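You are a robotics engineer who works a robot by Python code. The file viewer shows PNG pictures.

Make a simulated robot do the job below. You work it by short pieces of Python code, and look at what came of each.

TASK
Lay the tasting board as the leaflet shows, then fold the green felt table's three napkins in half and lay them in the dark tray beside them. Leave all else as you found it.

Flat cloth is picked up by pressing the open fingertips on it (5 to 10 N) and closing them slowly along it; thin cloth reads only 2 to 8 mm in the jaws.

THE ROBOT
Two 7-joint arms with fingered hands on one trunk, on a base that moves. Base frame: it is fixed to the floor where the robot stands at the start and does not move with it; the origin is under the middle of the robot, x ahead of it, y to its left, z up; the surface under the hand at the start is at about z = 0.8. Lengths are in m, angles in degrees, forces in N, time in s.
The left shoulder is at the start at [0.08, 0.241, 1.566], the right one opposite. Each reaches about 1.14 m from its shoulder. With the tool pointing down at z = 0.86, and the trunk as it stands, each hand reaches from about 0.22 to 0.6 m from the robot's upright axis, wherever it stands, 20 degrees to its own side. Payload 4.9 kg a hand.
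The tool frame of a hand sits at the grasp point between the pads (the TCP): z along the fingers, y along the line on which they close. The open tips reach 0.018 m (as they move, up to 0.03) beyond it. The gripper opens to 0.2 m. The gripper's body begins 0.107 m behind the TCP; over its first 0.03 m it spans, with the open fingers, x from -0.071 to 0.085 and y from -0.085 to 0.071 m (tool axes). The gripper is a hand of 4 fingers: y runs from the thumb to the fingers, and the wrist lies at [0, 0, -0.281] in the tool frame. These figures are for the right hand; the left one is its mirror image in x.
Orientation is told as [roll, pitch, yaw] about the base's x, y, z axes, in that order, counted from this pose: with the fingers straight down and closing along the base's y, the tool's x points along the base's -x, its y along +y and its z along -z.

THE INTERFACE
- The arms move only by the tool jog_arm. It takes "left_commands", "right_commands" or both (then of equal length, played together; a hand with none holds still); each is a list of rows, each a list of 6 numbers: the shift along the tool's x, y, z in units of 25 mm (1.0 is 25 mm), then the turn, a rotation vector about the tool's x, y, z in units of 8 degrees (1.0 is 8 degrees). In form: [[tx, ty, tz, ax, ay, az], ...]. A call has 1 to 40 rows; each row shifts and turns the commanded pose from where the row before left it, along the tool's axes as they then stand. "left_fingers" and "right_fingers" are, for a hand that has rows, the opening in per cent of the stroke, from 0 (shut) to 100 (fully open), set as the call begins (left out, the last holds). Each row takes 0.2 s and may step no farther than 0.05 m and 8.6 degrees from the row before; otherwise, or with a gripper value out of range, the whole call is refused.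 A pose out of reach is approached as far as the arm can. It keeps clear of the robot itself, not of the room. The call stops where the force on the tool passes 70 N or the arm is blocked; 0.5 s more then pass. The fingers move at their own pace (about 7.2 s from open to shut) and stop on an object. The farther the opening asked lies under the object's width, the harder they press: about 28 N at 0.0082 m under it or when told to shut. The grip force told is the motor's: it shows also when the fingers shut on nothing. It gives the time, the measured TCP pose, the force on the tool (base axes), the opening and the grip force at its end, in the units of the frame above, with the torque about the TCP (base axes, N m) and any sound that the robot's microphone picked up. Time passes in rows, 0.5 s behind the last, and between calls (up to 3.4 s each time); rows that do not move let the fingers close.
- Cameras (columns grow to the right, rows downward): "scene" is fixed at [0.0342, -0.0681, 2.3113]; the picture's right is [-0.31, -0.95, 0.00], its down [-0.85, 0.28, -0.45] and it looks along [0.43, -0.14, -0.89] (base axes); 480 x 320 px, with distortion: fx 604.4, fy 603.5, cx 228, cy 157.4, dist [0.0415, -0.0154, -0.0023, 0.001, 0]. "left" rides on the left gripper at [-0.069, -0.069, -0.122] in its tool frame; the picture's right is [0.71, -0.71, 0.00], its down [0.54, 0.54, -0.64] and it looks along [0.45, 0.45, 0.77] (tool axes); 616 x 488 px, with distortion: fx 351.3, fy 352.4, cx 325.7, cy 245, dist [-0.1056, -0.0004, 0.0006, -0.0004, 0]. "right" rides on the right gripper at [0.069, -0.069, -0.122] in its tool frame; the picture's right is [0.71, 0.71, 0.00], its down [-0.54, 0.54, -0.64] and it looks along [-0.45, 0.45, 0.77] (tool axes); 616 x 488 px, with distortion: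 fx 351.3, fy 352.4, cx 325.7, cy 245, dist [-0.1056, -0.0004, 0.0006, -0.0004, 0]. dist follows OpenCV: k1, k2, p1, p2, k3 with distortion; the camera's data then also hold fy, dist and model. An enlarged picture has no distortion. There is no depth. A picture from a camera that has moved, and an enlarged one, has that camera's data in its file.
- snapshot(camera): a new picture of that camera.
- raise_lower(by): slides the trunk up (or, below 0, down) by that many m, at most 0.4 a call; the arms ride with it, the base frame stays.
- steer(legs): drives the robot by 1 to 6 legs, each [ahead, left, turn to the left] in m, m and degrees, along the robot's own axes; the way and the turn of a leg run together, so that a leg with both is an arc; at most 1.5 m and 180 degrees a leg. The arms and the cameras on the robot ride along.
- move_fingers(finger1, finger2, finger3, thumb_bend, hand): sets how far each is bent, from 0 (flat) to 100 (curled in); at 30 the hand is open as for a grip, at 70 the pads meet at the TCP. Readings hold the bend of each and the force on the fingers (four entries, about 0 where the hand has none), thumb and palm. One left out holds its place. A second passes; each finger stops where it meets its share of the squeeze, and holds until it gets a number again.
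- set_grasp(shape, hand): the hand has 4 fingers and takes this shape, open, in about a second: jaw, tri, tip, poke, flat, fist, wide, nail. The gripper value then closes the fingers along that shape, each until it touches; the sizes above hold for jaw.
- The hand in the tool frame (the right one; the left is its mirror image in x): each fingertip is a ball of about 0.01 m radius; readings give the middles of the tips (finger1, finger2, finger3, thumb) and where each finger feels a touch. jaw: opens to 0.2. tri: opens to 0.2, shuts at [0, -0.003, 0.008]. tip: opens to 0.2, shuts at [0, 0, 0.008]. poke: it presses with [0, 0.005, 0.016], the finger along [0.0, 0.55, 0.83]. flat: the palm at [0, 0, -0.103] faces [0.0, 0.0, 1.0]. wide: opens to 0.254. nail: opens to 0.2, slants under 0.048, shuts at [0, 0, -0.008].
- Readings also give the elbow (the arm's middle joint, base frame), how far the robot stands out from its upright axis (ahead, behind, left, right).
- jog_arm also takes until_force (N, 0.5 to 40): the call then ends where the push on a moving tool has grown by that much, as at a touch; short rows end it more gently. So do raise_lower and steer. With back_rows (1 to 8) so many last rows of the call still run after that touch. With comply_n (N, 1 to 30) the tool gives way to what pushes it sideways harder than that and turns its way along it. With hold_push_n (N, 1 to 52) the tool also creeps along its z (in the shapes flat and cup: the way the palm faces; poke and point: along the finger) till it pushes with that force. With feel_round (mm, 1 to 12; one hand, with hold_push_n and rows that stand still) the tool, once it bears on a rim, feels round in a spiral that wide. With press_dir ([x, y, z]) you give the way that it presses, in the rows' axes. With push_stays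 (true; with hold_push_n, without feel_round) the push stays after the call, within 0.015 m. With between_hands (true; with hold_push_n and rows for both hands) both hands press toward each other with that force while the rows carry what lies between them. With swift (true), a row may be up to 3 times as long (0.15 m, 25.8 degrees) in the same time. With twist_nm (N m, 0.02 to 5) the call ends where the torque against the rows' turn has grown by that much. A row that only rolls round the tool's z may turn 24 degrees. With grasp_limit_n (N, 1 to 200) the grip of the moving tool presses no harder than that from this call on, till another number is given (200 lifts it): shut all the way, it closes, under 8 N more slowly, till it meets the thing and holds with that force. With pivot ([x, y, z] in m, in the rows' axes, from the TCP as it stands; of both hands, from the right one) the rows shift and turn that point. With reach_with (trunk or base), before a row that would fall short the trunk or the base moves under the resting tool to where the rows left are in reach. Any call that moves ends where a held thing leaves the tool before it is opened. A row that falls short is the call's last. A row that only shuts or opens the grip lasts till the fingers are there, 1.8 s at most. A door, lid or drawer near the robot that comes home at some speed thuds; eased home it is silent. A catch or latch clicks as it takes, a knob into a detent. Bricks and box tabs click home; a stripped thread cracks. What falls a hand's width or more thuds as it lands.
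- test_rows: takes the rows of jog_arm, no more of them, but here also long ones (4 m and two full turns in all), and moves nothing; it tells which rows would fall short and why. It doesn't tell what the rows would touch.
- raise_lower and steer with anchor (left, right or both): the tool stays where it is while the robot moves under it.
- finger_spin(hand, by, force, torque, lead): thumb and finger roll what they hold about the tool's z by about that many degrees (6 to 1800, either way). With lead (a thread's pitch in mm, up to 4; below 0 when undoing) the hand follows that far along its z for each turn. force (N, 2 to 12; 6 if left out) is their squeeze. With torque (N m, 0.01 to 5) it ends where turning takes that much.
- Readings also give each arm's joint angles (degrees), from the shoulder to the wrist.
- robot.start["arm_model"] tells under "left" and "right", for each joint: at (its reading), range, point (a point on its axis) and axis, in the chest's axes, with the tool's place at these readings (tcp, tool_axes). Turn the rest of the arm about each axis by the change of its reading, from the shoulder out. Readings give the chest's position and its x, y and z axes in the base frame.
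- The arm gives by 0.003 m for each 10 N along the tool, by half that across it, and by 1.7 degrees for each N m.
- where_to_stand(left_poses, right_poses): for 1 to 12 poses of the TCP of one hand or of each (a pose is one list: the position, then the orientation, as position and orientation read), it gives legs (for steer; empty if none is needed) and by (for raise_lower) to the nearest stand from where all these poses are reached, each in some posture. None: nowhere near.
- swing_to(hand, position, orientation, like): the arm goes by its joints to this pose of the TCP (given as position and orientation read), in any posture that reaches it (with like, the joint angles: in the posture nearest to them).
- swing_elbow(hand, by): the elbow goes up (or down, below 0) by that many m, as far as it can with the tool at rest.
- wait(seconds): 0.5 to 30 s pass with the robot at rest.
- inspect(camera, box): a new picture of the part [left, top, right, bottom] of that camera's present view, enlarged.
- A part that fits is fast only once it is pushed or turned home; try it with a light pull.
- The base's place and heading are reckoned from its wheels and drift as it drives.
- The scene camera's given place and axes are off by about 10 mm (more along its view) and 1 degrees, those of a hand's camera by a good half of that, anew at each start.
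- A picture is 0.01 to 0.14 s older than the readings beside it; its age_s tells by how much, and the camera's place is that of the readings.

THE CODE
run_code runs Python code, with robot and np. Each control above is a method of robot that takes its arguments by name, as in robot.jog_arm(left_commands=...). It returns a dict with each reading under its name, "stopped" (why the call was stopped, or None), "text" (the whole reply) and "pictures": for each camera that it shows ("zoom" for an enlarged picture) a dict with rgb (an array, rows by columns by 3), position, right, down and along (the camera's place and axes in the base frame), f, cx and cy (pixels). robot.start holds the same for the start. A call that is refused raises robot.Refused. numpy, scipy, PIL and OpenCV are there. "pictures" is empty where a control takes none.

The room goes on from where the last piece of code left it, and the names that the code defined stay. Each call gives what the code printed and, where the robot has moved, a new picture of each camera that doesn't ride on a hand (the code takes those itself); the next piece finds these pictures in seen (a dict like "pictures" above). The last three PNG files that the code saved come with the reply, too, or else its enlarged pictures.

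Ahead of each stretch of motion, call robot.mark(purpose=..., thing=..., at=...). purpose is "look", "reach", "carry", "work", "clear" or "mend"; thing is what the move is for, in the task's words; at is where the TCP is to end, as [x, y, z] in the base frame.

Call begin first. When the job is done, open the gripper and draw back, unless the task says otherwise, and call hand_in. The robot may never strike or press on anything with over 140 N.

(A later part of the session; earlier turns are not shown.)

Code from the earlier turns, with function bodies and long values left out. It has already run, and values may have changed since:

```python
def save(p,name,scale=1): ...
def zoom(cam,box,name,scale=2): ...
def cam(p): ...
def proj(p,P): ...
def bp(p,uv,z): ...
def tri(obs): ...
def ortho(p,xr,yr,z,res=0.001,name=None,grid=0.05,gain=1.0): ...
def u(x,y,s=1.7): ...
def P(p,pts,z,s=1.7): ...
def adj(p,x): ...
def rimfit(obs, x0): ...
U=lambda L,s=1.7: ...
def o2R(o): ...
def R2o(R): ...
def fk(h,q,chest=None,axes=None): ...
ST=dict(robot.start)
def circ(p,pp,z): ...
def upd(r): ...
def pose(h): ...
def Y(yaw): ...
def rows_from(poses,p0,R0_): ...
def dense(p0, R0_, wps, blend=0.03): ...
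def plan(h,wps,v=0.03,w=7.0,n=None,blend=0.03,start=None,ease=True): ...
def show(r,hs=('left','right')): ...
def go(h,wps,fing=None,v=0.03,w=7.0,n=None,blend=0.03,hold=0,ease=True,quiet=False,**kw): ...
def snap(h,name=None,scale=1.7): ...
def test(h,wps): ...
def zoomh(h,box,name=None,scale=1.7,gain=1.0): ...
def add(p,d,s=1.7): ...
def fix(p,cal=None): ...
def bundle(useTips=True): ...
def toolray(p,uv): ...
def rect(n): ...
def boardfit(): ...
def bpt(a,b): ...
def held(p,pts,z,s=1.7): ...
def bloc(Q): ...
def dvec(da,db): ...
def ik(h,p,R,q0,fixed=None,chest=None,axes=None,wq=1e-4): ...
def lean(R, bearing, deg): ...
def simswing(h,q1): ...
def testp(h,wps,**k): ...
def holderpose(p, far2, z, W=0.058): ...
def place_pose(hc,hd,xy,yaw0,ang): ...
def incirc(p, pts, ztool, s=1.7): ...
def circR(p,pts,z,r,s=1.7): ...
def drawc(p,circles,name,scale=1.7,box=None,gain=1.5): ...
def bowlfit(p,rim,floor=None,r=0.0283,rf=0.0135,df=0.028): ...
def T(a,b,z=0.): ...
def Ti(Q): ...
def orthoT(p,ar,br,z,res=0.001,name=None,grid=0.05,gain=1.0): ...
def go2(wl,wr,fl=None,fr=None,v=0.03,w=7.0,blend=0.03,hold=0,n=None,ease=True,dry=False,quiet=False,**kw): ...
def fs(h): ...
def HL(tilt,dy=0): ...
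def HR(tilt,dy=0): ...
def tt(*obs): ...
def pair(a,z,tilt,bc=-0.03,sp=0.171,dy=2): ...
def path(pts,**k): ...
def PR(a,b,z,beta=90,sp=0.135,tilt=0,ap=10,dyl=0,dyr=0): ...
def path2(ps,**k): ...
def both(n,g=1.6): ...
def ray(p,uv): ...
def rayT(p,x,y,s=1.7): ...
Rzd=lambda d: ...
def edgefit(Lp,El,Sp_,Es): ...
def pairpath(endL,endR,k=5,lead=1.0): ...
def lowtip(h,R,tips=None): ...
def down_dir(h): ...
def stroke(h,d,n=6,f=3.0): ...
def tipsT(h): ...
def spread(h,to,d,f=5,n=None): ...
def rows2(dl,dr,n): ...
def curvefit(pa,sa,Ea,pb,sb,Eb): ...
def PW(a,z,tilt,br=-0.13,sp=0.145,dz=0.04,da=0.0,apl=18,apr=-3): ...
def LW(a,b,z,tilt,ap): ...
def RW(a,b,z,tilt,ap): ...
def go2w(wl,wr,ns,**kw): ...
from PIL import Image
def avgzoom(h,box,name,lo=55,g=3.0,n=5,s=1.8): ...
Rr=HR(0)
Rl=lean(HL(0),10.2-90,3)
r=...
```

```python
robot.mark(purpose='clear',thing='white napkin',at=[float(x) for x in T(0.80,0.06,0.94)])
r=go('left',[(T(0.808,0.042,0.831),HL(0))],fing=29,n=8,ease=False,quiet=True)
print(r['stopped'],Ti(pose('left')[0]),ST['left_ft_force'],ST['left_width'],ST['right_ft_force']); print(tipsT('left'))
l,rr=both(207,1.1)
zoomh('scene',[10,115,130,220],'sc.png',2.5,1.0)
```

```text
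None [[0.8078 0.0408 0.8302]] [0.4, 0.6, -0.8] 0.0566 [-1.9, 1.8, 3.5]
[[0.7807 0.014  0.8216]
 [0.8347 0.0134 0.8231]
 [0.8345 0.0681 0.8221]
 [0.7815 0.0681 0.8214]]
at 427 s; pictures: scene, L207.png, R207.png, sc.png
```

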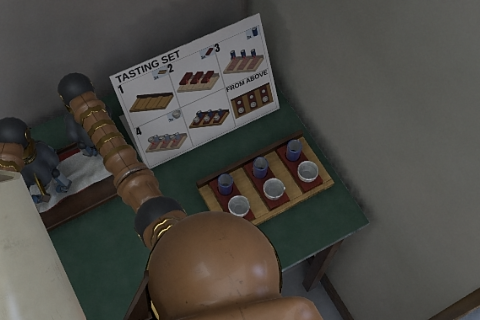

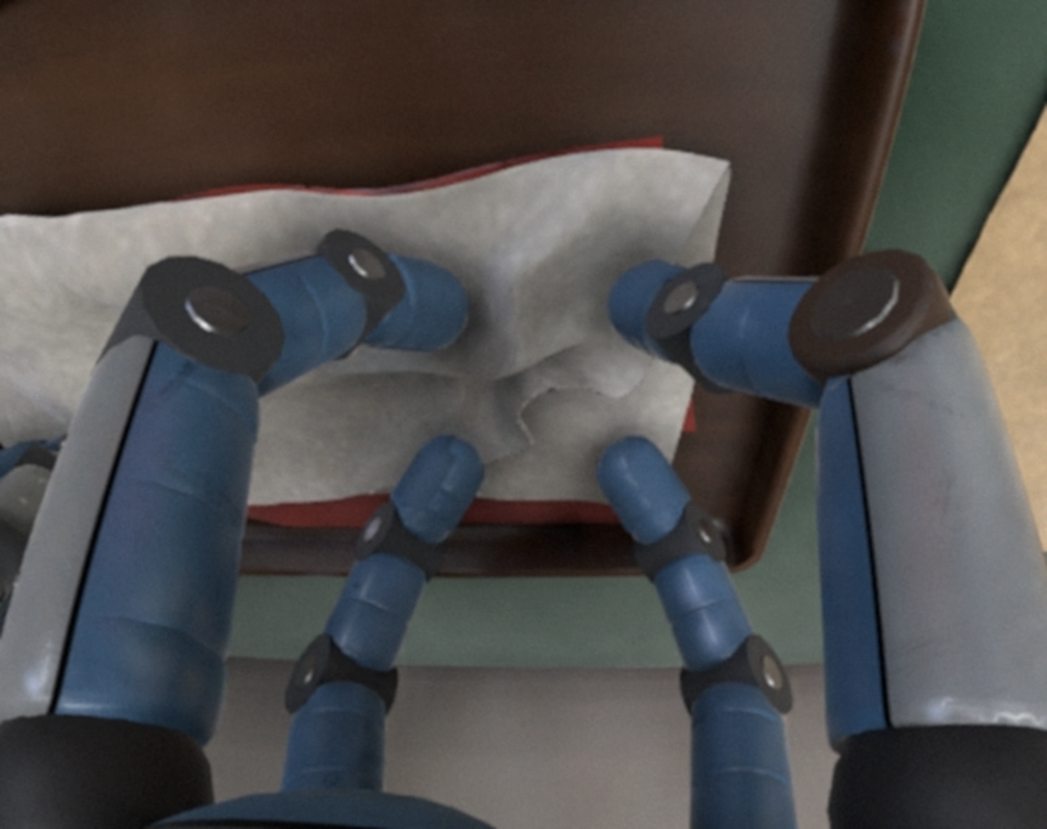

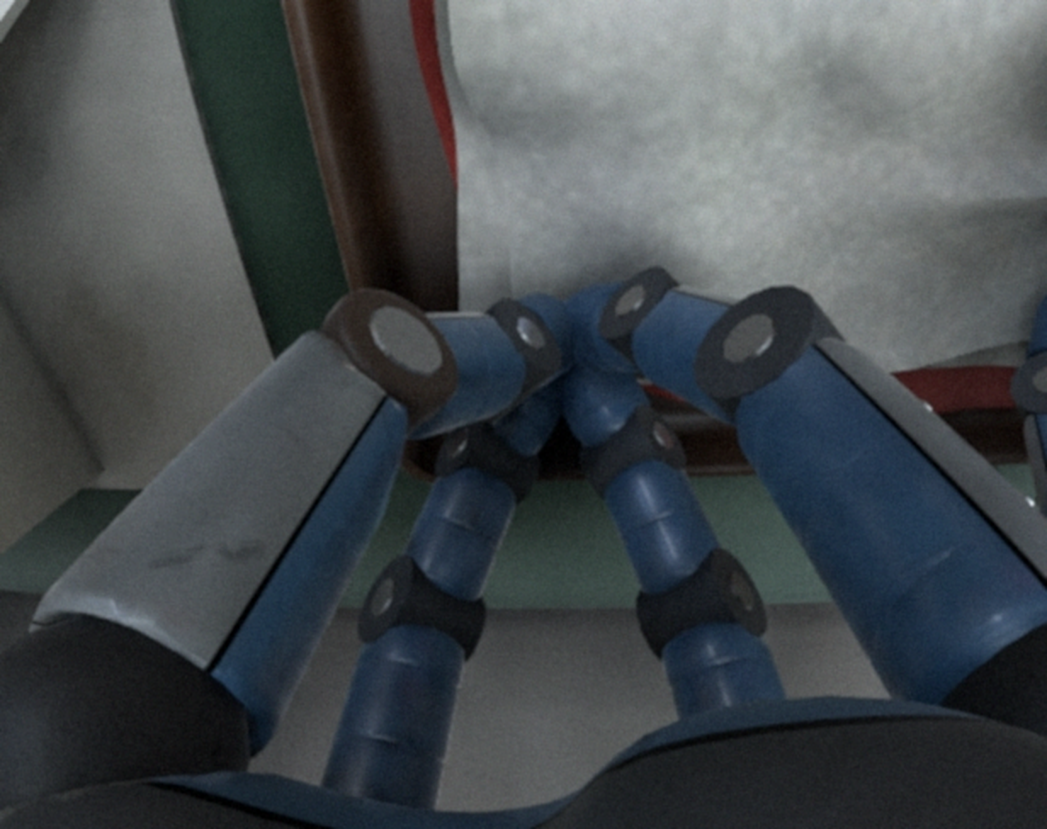

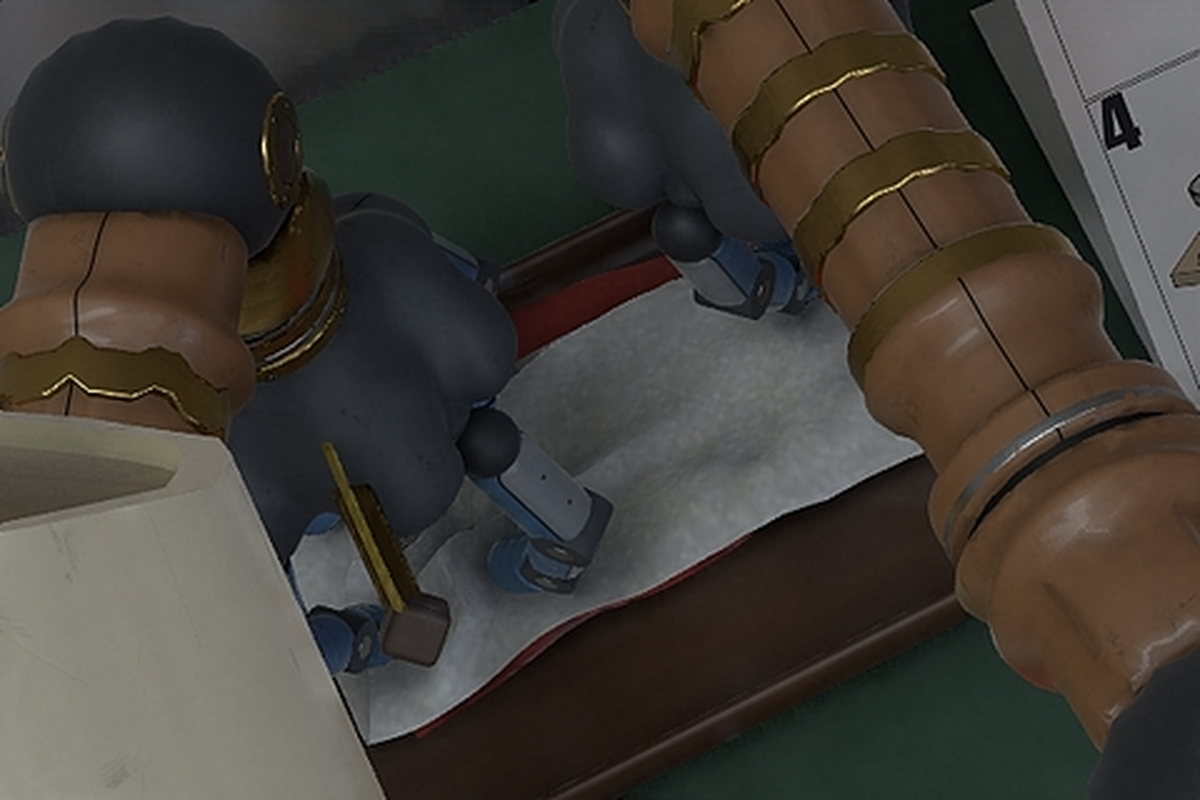

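```python
z1=avgzoom('left',[245,165,425,305],'z1.png',50,1.8)
o=orthoT(l,(0.70,0.90),(-0.08,0.14),0.814,0.0003,'o1.png',0.02,1.1)
s1=avgzoom('scene',[28,168,68,208],'sc.png',30,2.0,3,2.0)
```

```text
at 427 s; pictures: z1.png, o1.png, sc.png
```

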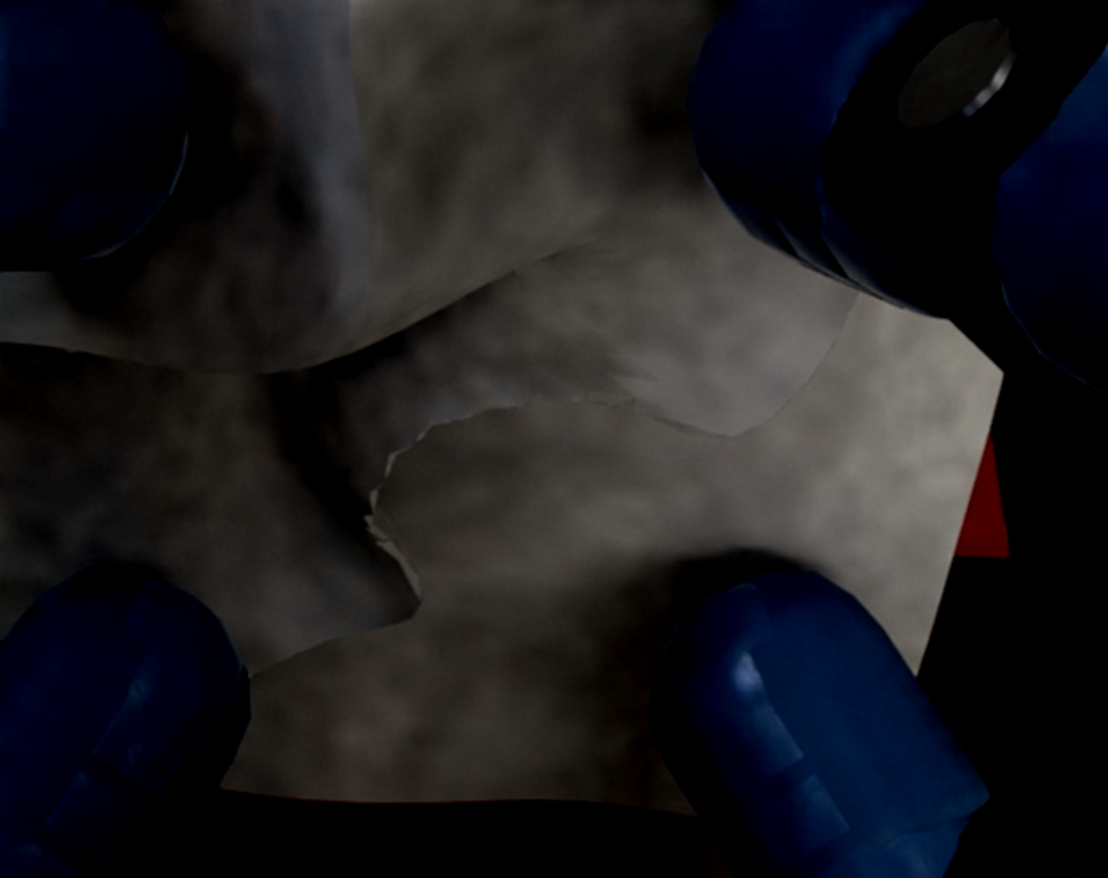

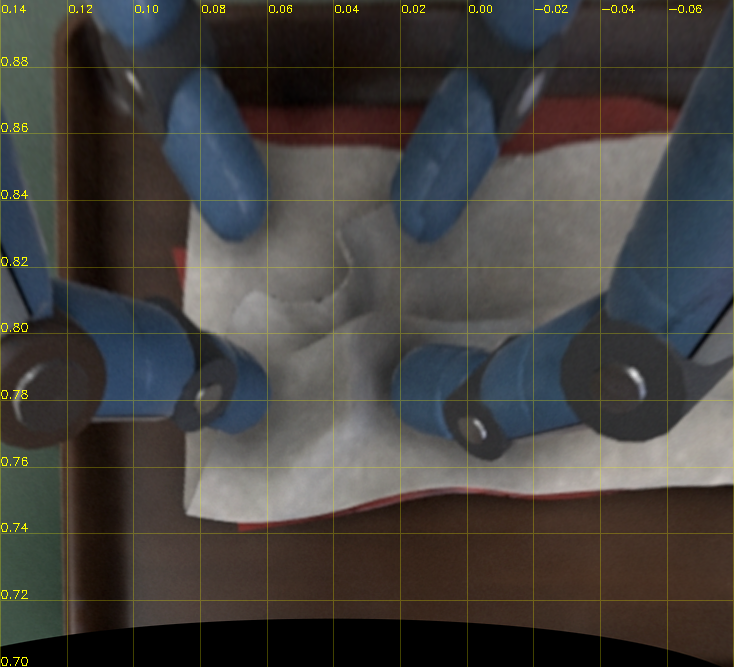

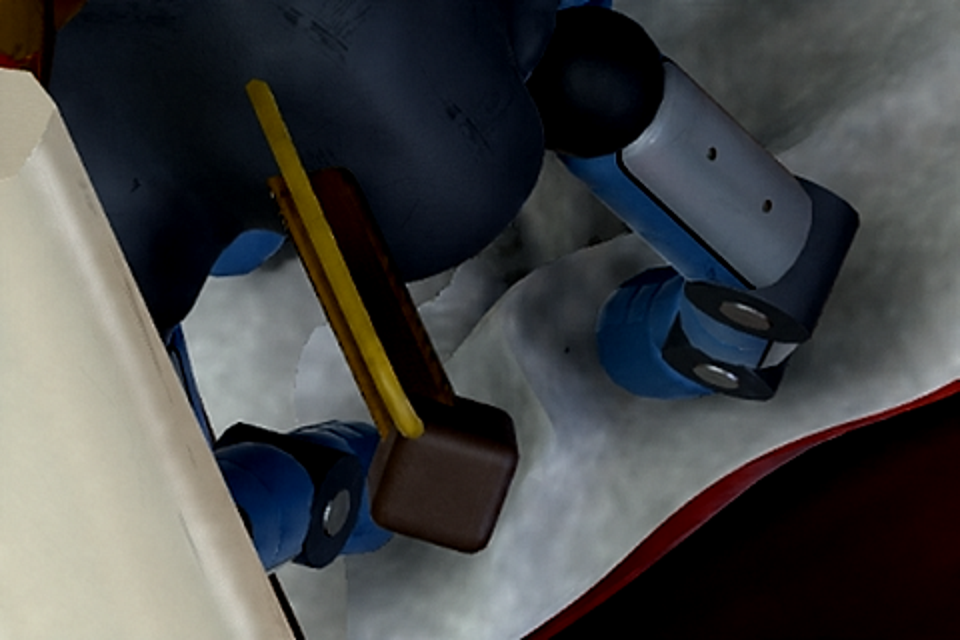

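```python
import os,glob
fs=sorted(glob.glob('*.png'),key=os.path.getmtime)
print(os.getcwd()); print(fs[-70:])
```

```text
/workdir/runs/start0
['L53.png', 'R53.png', 'R54.png', 'L55.png', 'R55.png', 'L56.png', 'R56.png', 'O56r.png', 'R57.png', 'L58.png', 'R58.png', 'L59.png', 'R59.png', 'S59.png', 'O59.png', 'L60.png', 'R60.png', 'S60.png', 'O60.png', 'L61.png', 'O61.png', 'L62.png', 'R62.png', 'S62.png', 'O62.png', 'L63.png', 'R63.png', 'L64.png', 'R64.png', 'L65.png', 'R65.png', 'L65z.png', 'L66.png', 'L67.png', 'R67.png', 'L68.png', 'R68.png', 'S68.png', 'L68z.png', 'R68z.png', 'S68z.png', 'L69.png', 'R69.png', 'S69.png', 'L69z.png', 'R69z.png', 'L70.png', 'R70.png', 'S70.png', 'L200.png', 'R200.png', 'L201.png', 'R201.png', 'L202.png', 'R202.png', 'c1.png', 'z2.png', 'L203.png', 'R203.png', 'L204.png', 'R204.png', 'L205.png', 'R205.png', 'L206.png', 'R206.png', 'L207.png', 'R207.png', 'z1.png', 'o1.png', 'sc.png']
at 427 s; pictures: none, as the robot has not moved
```

```python
def sheet(names,out,w=520,cols=3):
    ims=[Image.open(n).convert('RGB') for n in names]; h=int(w*0.79)
    S=Image.new('RGB',(w*cols,h*((len(ims)+cols-1)//cols)))
    for i,im in enumerate(ims): S.paste(im.resize((w,h)),((i%cols)*w,(i//cols)*h))
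    S.save(out)
sheet(['L58.png','L59.png','L60.png','L61.png','L62.png','L63.png'],'h1.png')
sheet(['L64.png','L65.png','L65z.png','L66.png','L67.png','L68.png'],'h2.png')
sheet(['R63.png','R64.png','R65.png','R67.png','L69.png','L70.png'],'h3.png')
```

```text
at 427 s; pictures: h1.png, h2.png, h3.png
```

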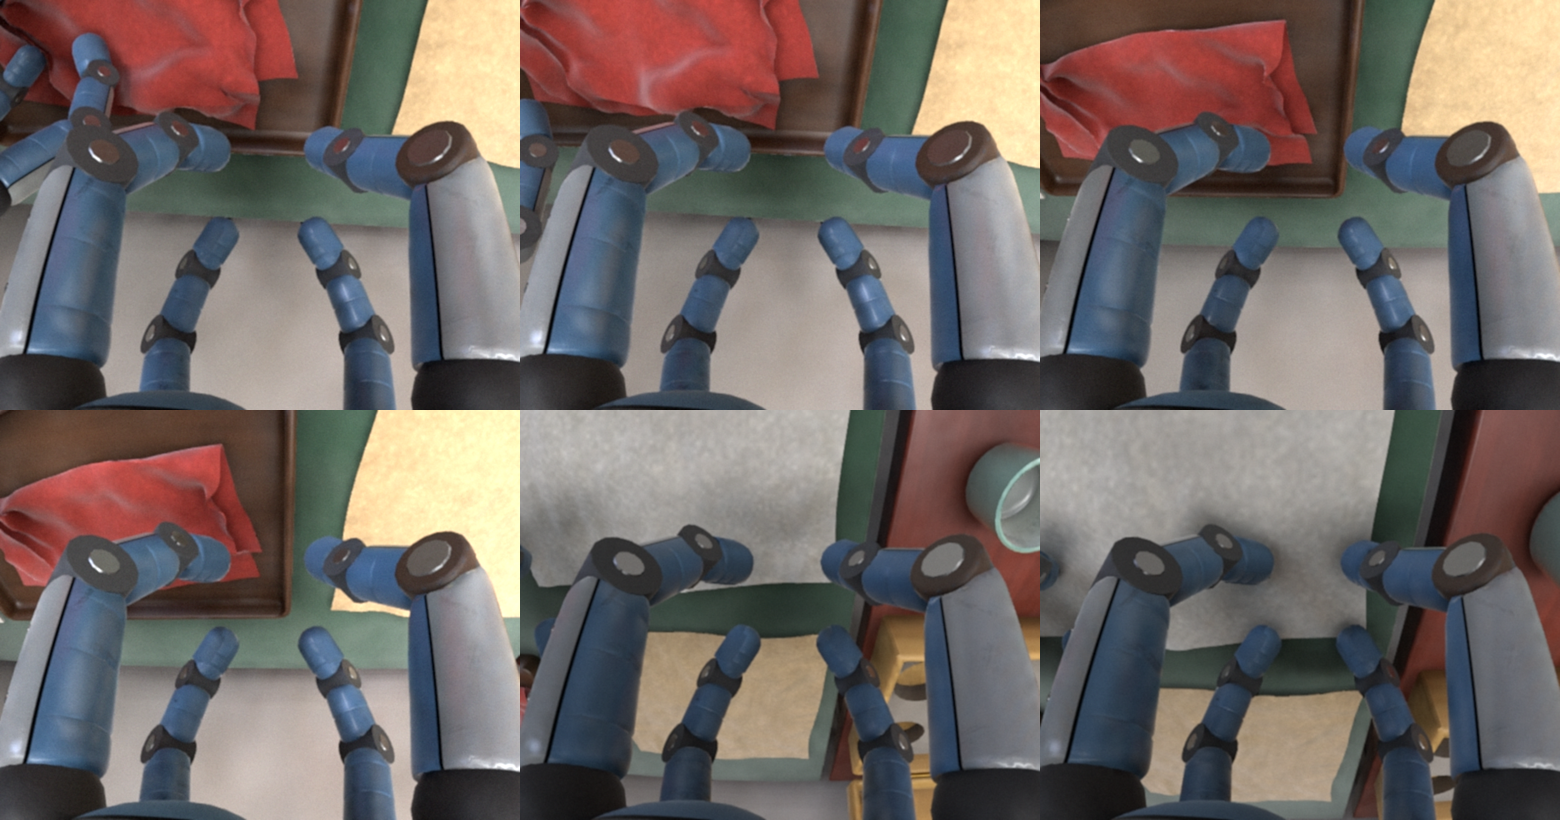

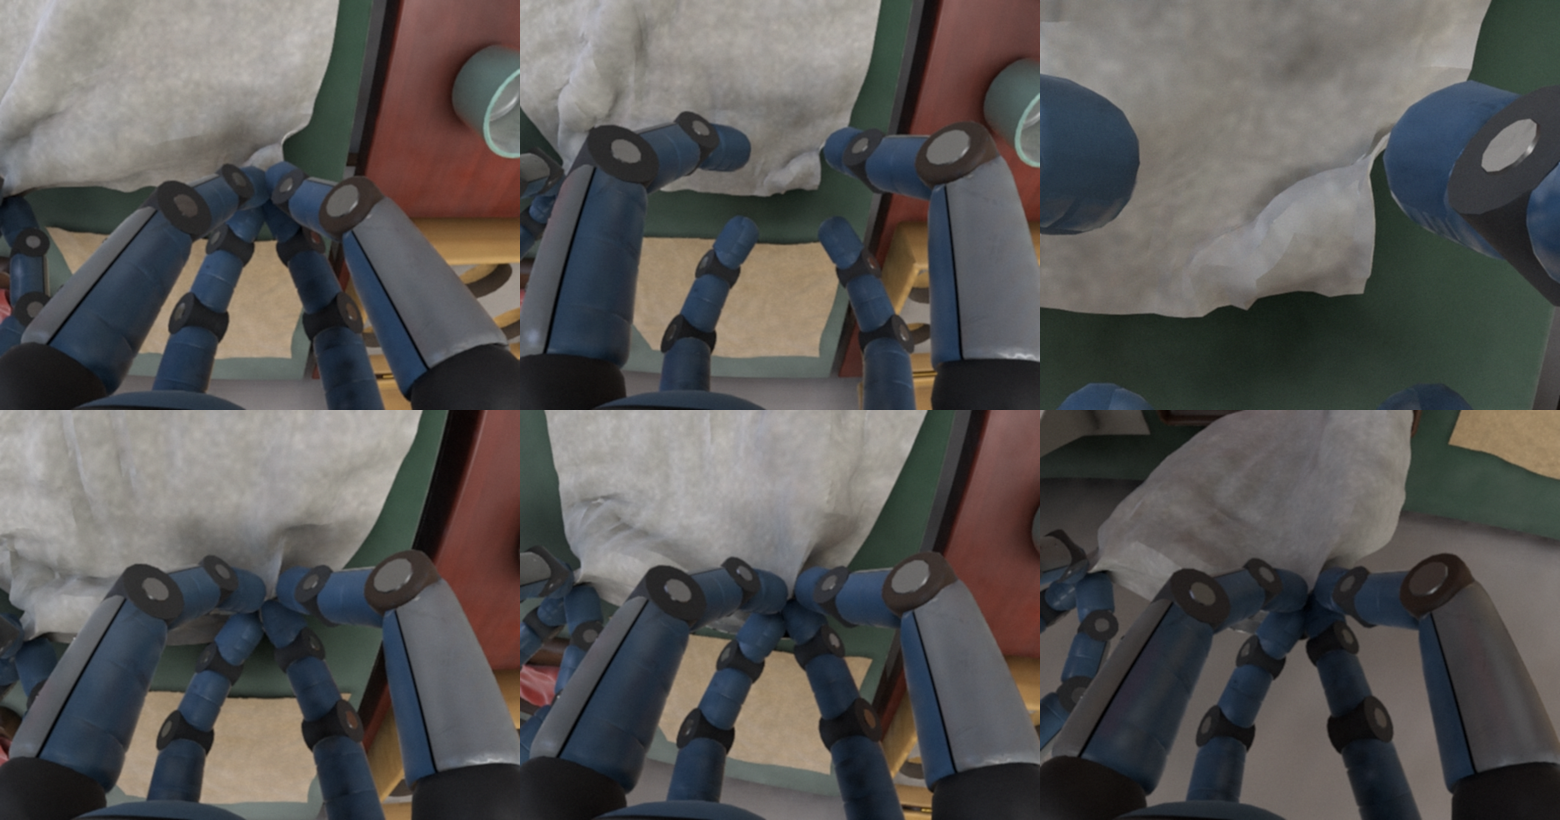

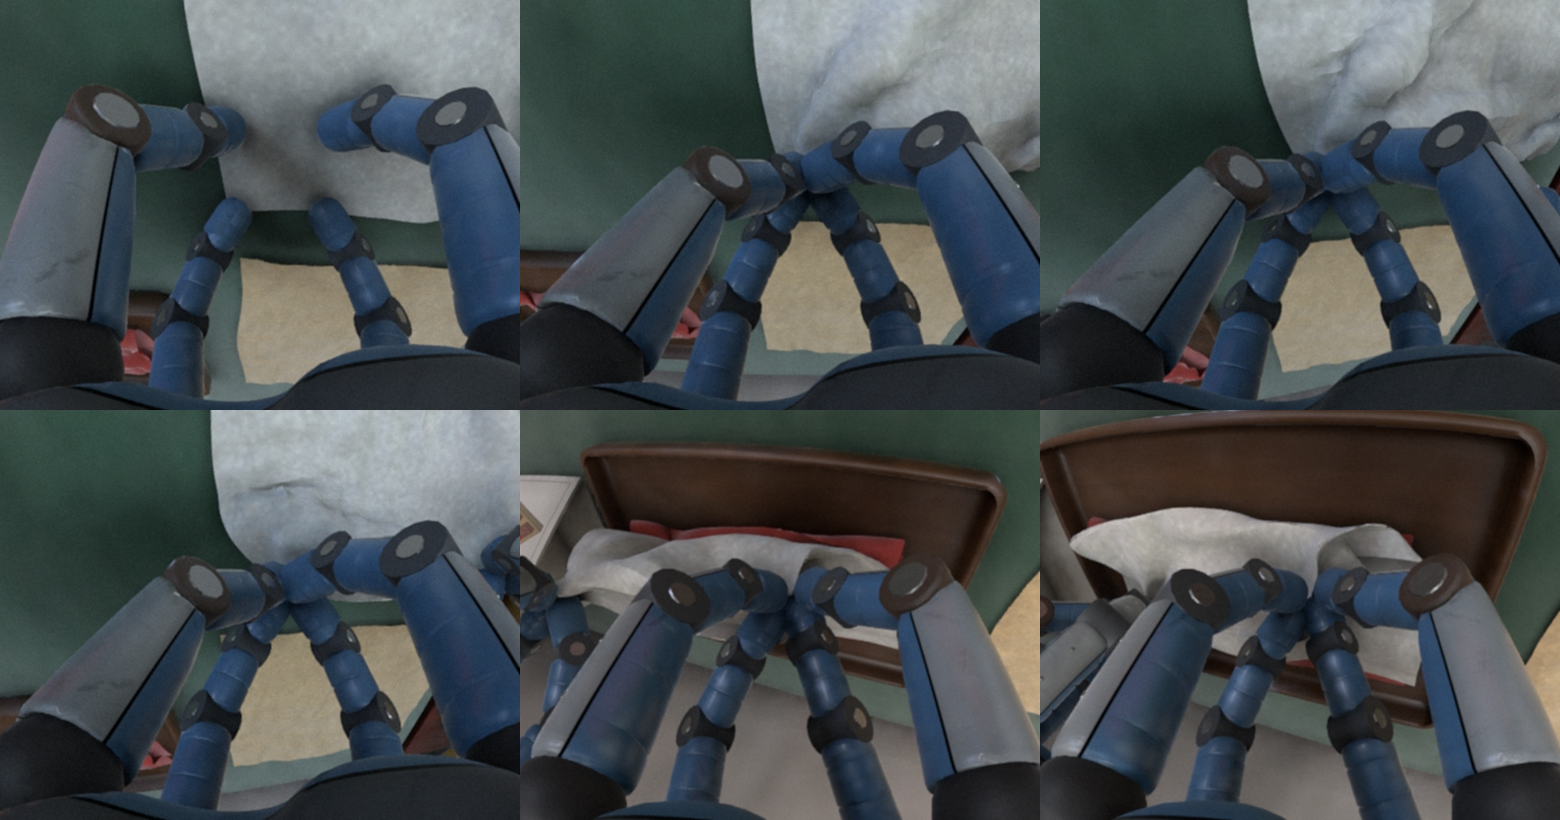

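```python
sheet(['S68z.png','L68z.png','R68z.png','L69z.png','R69z.png','S69.png'],'h1.png')
print('apex',tt((z1,(352,310),1.8),(s1,(503,322),2.0)))
print('A',tt((z1,(735,436),1.8),(s1,(312,328),2.0)))
print('ridge',tt((z1,(352,0),1.8),(s1,(560,445),2.0)))
print(Ti(P(fix(z1),[(735,436),(415,615),(430,430),(350,310)],0.816,1.8)))
```

```text
apex (array([0.7901, 0.0362, 0.8316]), np.float64(0.0014))
A (array([0.8194, 0.0671, 0.8057]), np.float64(0.0012))
ridge (array([0.764 , 0.0365, 0.8357]), np.float64(0.0001))
[[0.8116 0.0643 0.816 ]
 [0.831  0.0385 0.816 ]
 [0.8111 0.04   0.816 ]
 [0.7996 0.0341 0.816 ]]
at 427 s; pictures: h1.png
```

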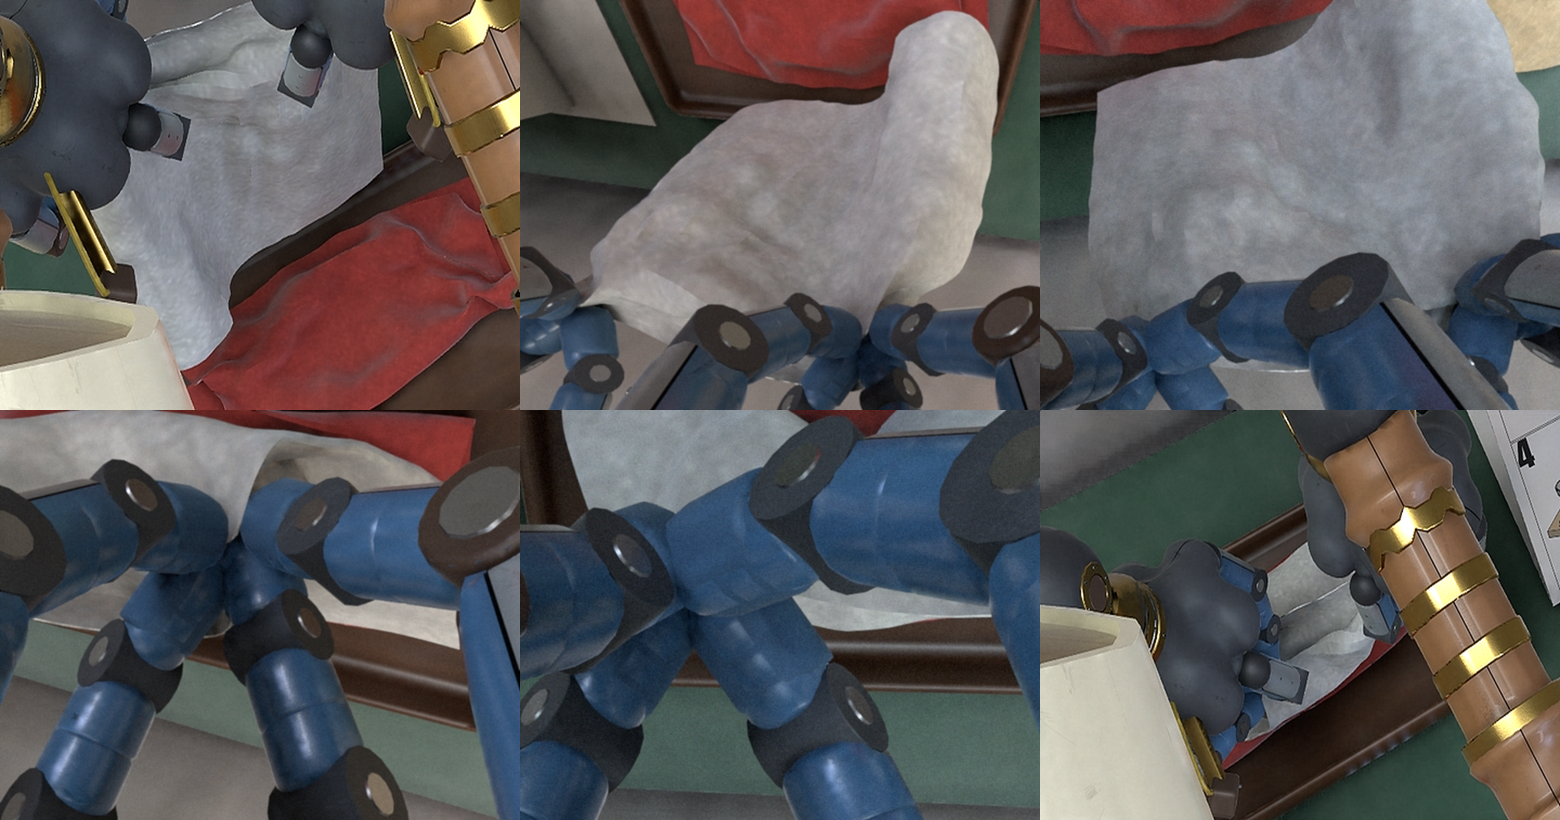

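```python
robot.mark(purpose='mend',thing='white napkin',at=[float(x) for x in T(0.783,0.035,0.833)])
r=go('left',[(T(0.806,0.041,0.856),HL(0)),(T(0.784,0.035,0.857),HL(0)),(T(0.783,0.035,0.833),HL(0))],fing=21,n=7,blend=0.008,quiet=True)
print(r['stopped'],Ti(pose('left')[0]),ST['left_ft_force'],ST['left_width'],ST['right_ft_force']); print(tipsT('left'))
l,rr=both(208,1.1)
z1=avgzoom('left',[225,150,425,310],'z1.png',40,1.7)
```

```text
None [[0.7833 0.0347 0.8332]] [0.1, 0.6, 0.9] 0.0416 [-1.9, 1.8, 3.5]
[[0.7618 0.013  0.8254]
 [0.8042 0.0132 0.8253]
 [0.8052 0.0574 0.8254]
 [0.7613 0.0569 0.8253]]
at 429 s; pictures: scene, L208.png, R208.png, z1.png
```

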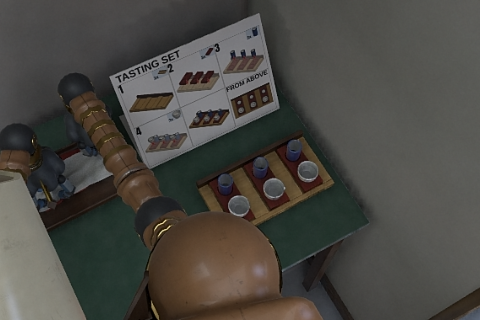

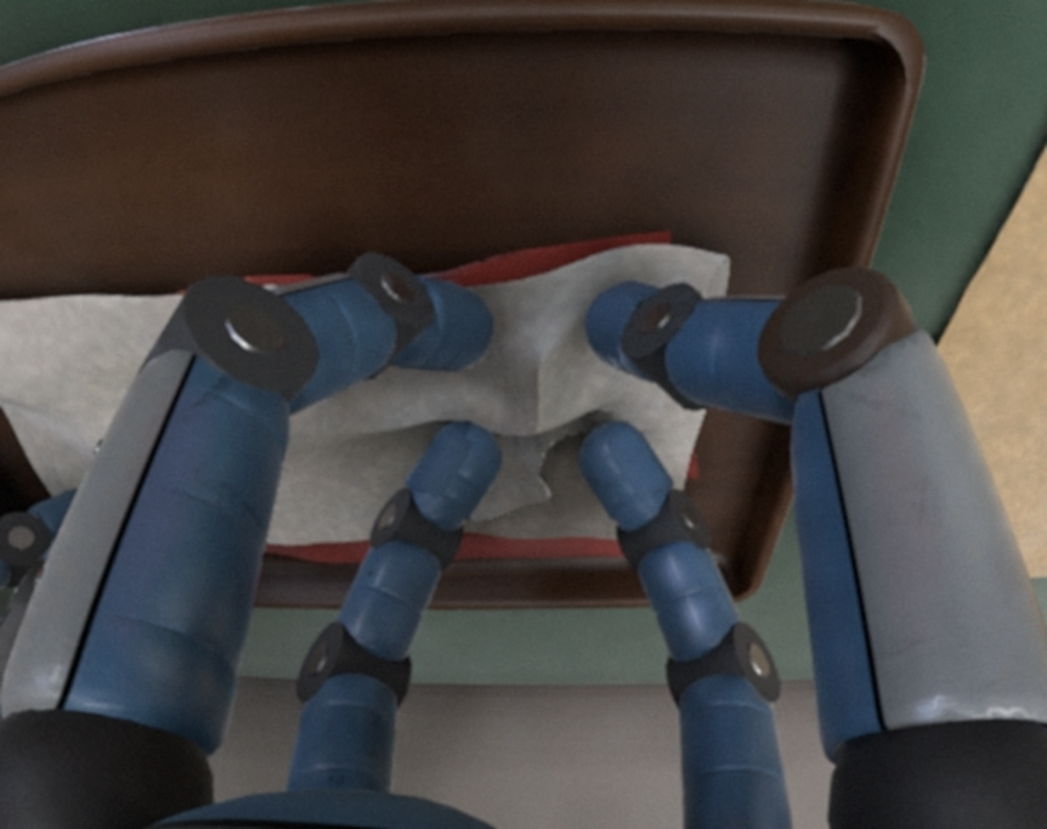

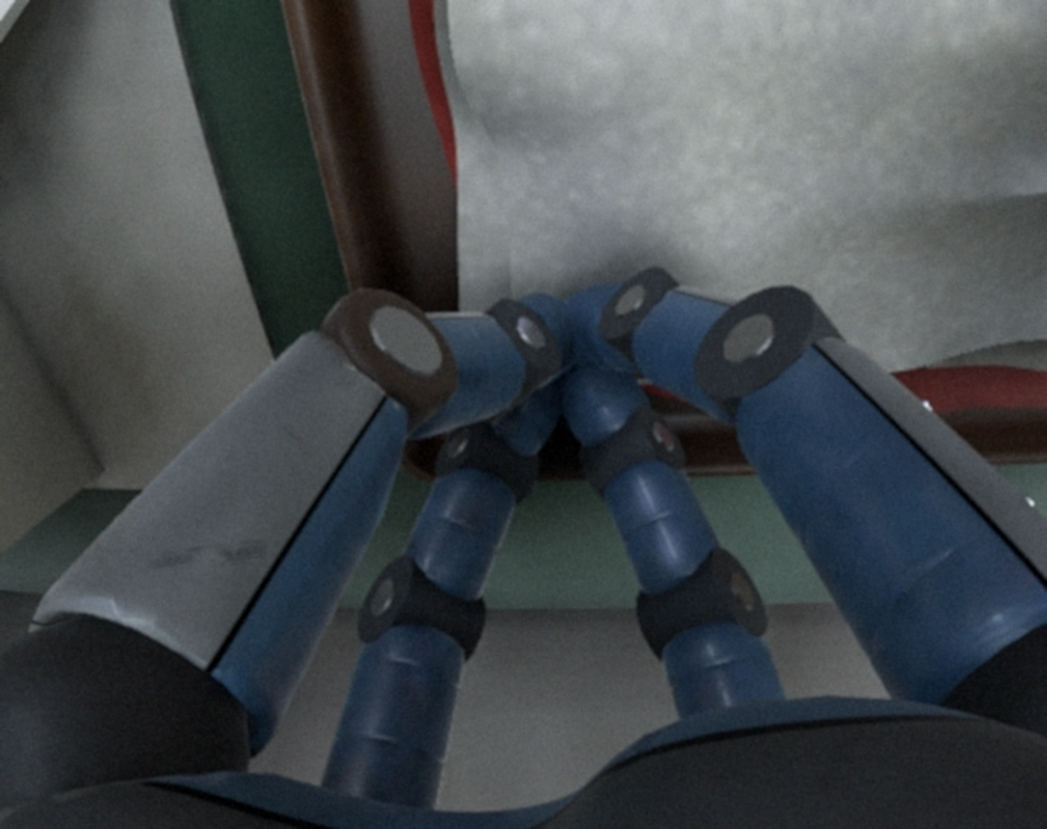

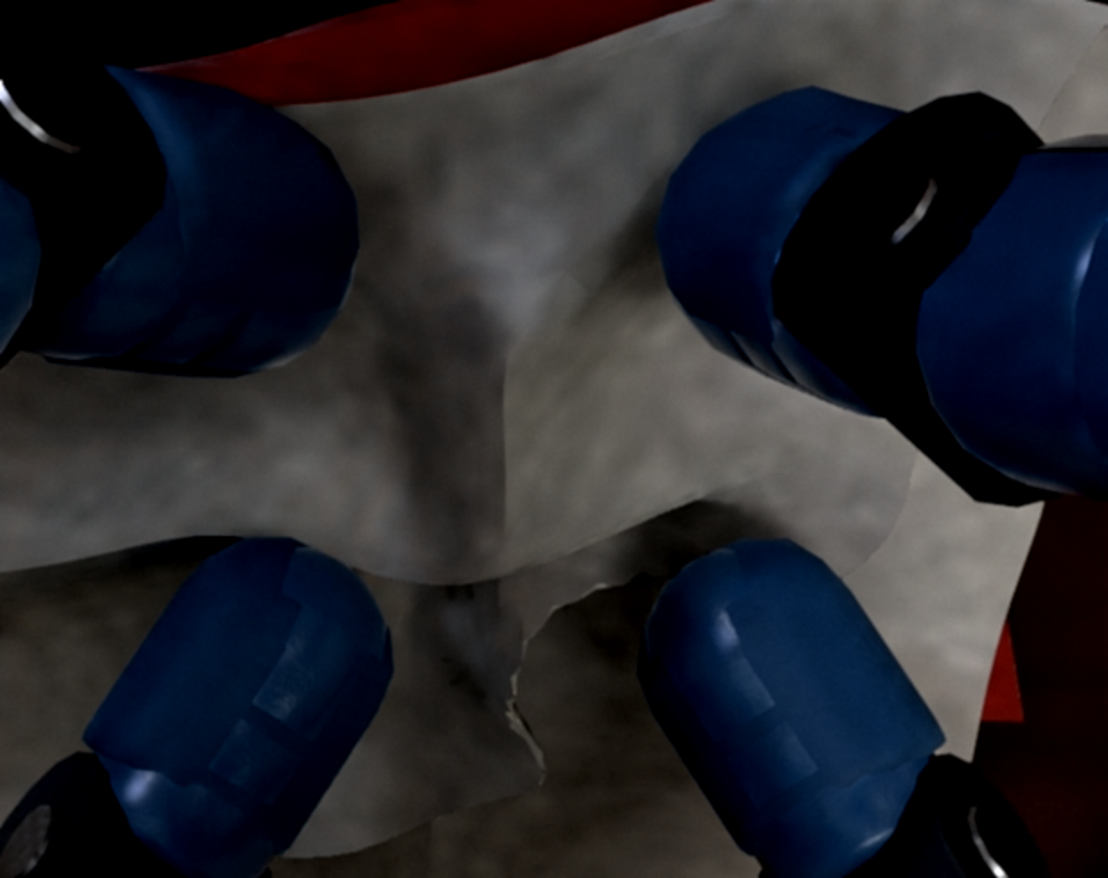

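```python
r=go('left',[(T(0.781,0.035,0.836),HL(0))],fing=0,n=7,hold=2,ease=False,quiet=True)
print(r['stopped'],Ti(pose('left')[0]),ST['left_ft_force'],ST['left_width'],ST['left_grip_force'] if 'left_grip_force' in ST else ''); print(tipsT('left'))
r=go('left',[(T(0.778,0.03,0.862),HL(0))],n=4,quiet=True)
print(r['stopped'],Ti(pose('left')[0]),ST['left_ft_force'],ST['left_width']); print(tipsT('left'))
l,rr=both(209,1.1)
zoomh('scene',[10,115,130,220],'sc.png',2.5,1.0)
```

```text
None [[0.7806 0.0356 0.8351]] [1.5, 0.2, 1.3] 0.0 
[[0.7706 0.0256 0.8247]
 [0.7881 0.0273 0.8248]
 [0.7893 0.0458 0.8249]
 [0.7733 0.043  0.8247]]
None [[0.7783 0.0301 0.8619]] [0.9, 0.2, -1.1] 0.0
[[0.7683 0.0202 0.8515]
 [0.7858 0.0219 0.8516]
 [0.787  0.0404 0.8518]
 [0.7698 0.0383 0.8519]]
at 434 s; pictures: scene, L209.png, R209.png, sc.png
```

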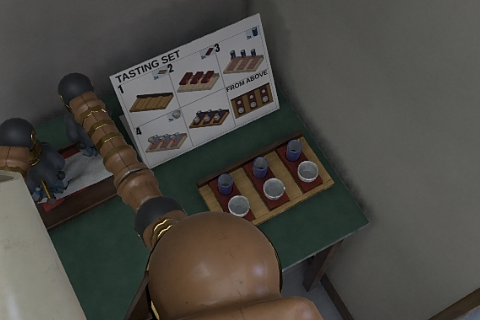

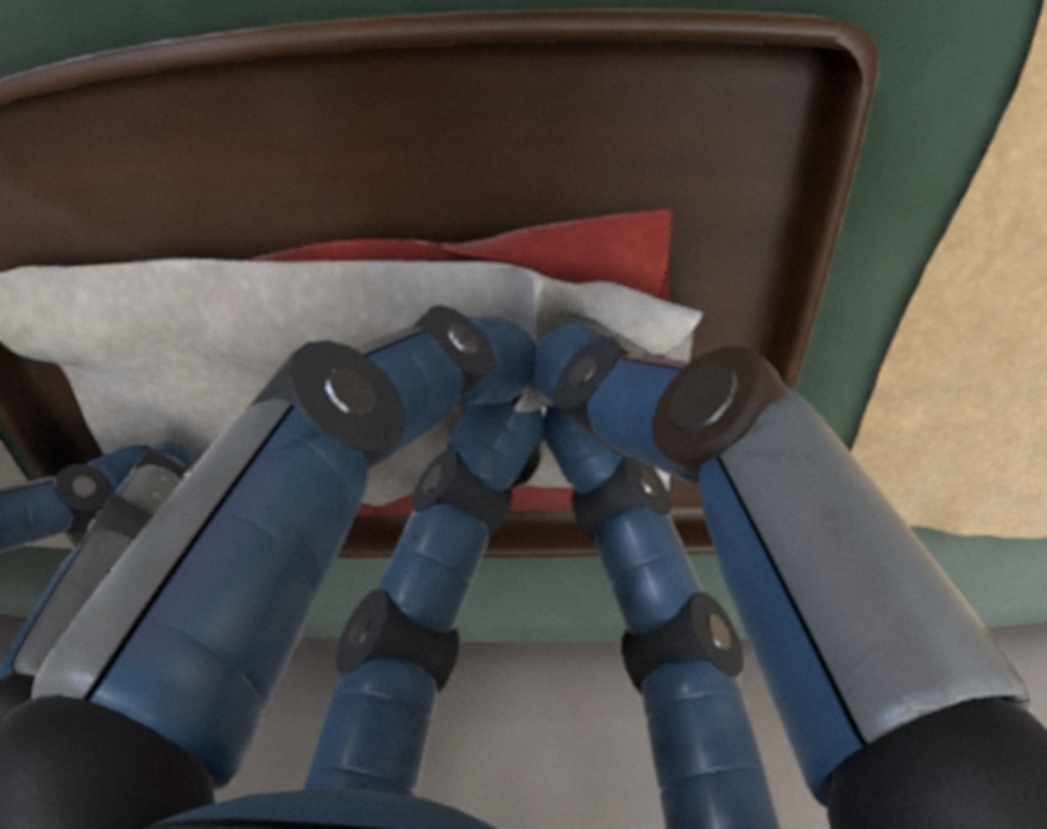

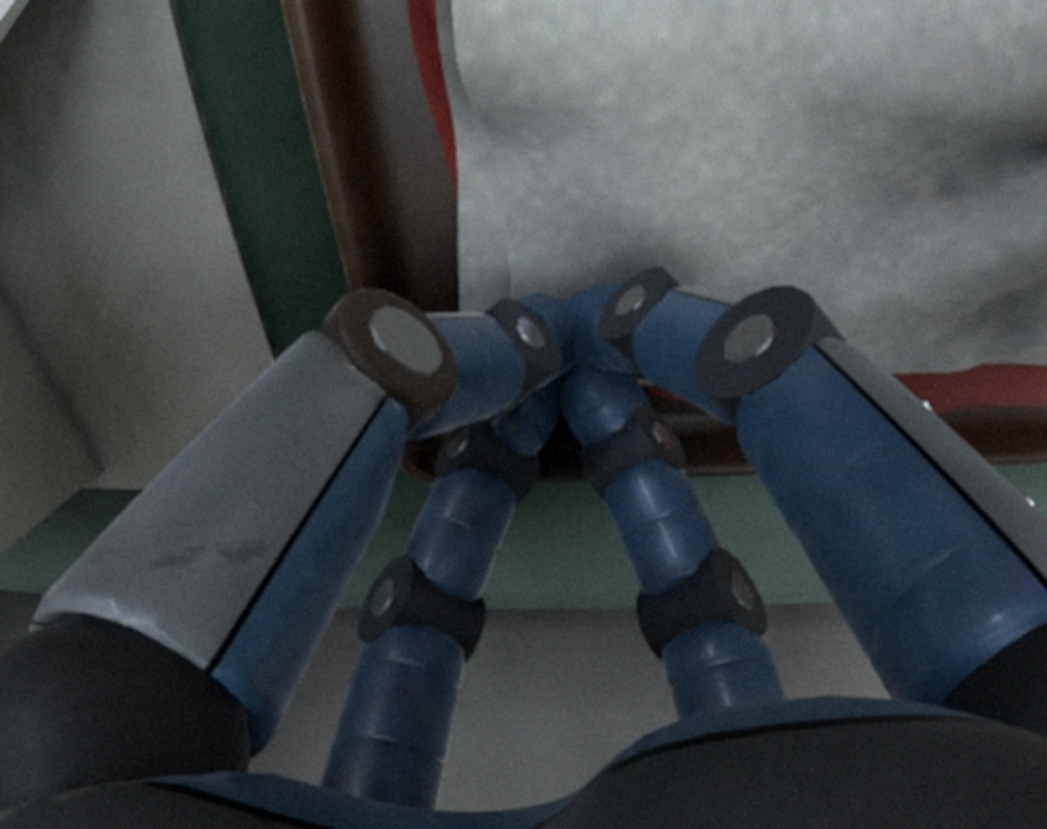

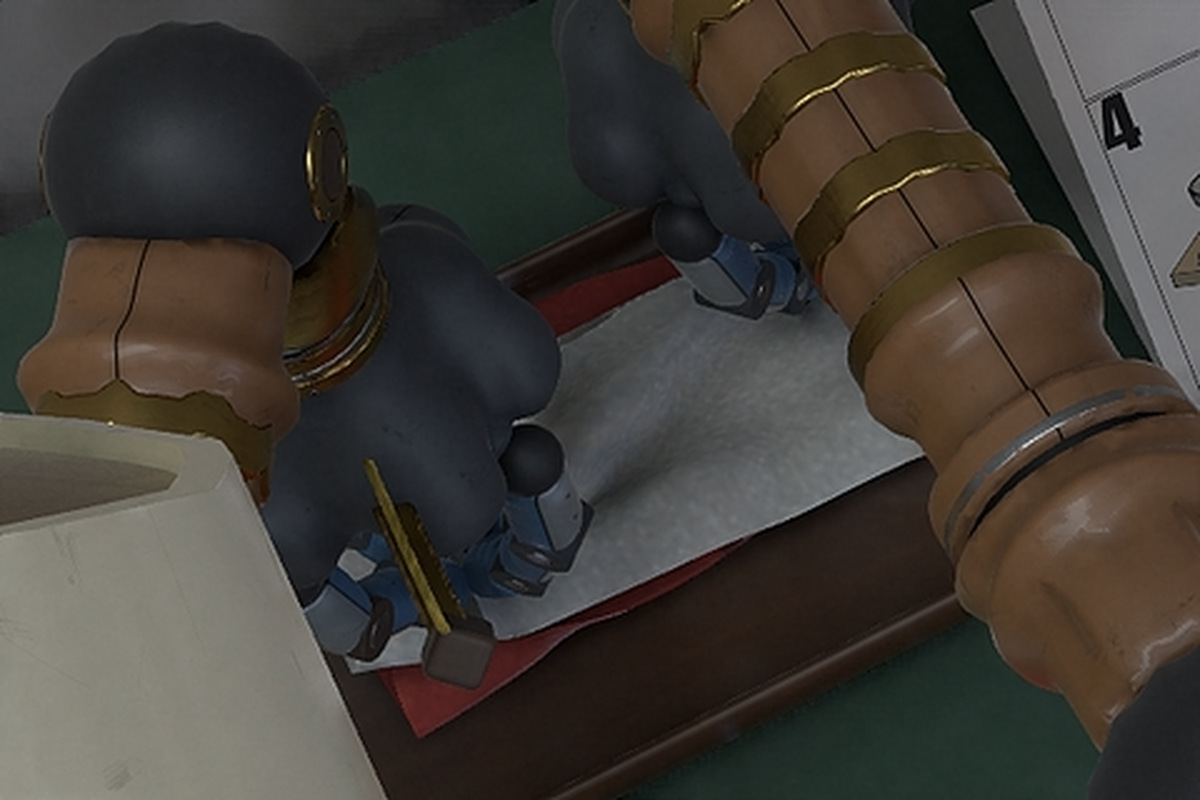

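```python
r=go('left',[(T(0.79,0.028,0.89),HL(0)),(T(0.802,0.028,0.906),HL(0))],n=5,quiet=True)
print(r['stopped'],Ti(pose('left')[0]),ST['left_ft_force'],ST['left_width']); print(tipsT('left'))
l,rr=both(210,1.1)
zoomh('scene',[10,115,130,220],'sc.png',2.5,1.0)
```

```text
None [[0.8022 0.028  0.9066]] [1.2, -2.3, -1.7] 0.0
[[0.7922 0.0179 0.8962]
 [0.8098 0.0196 0.8964]
 [0.8109 0.0381 0.8963]
 [0.7944 0.036  0.897 ]]
at 437 s; pictures: scene, L210.png, R210.png, sc.png
```

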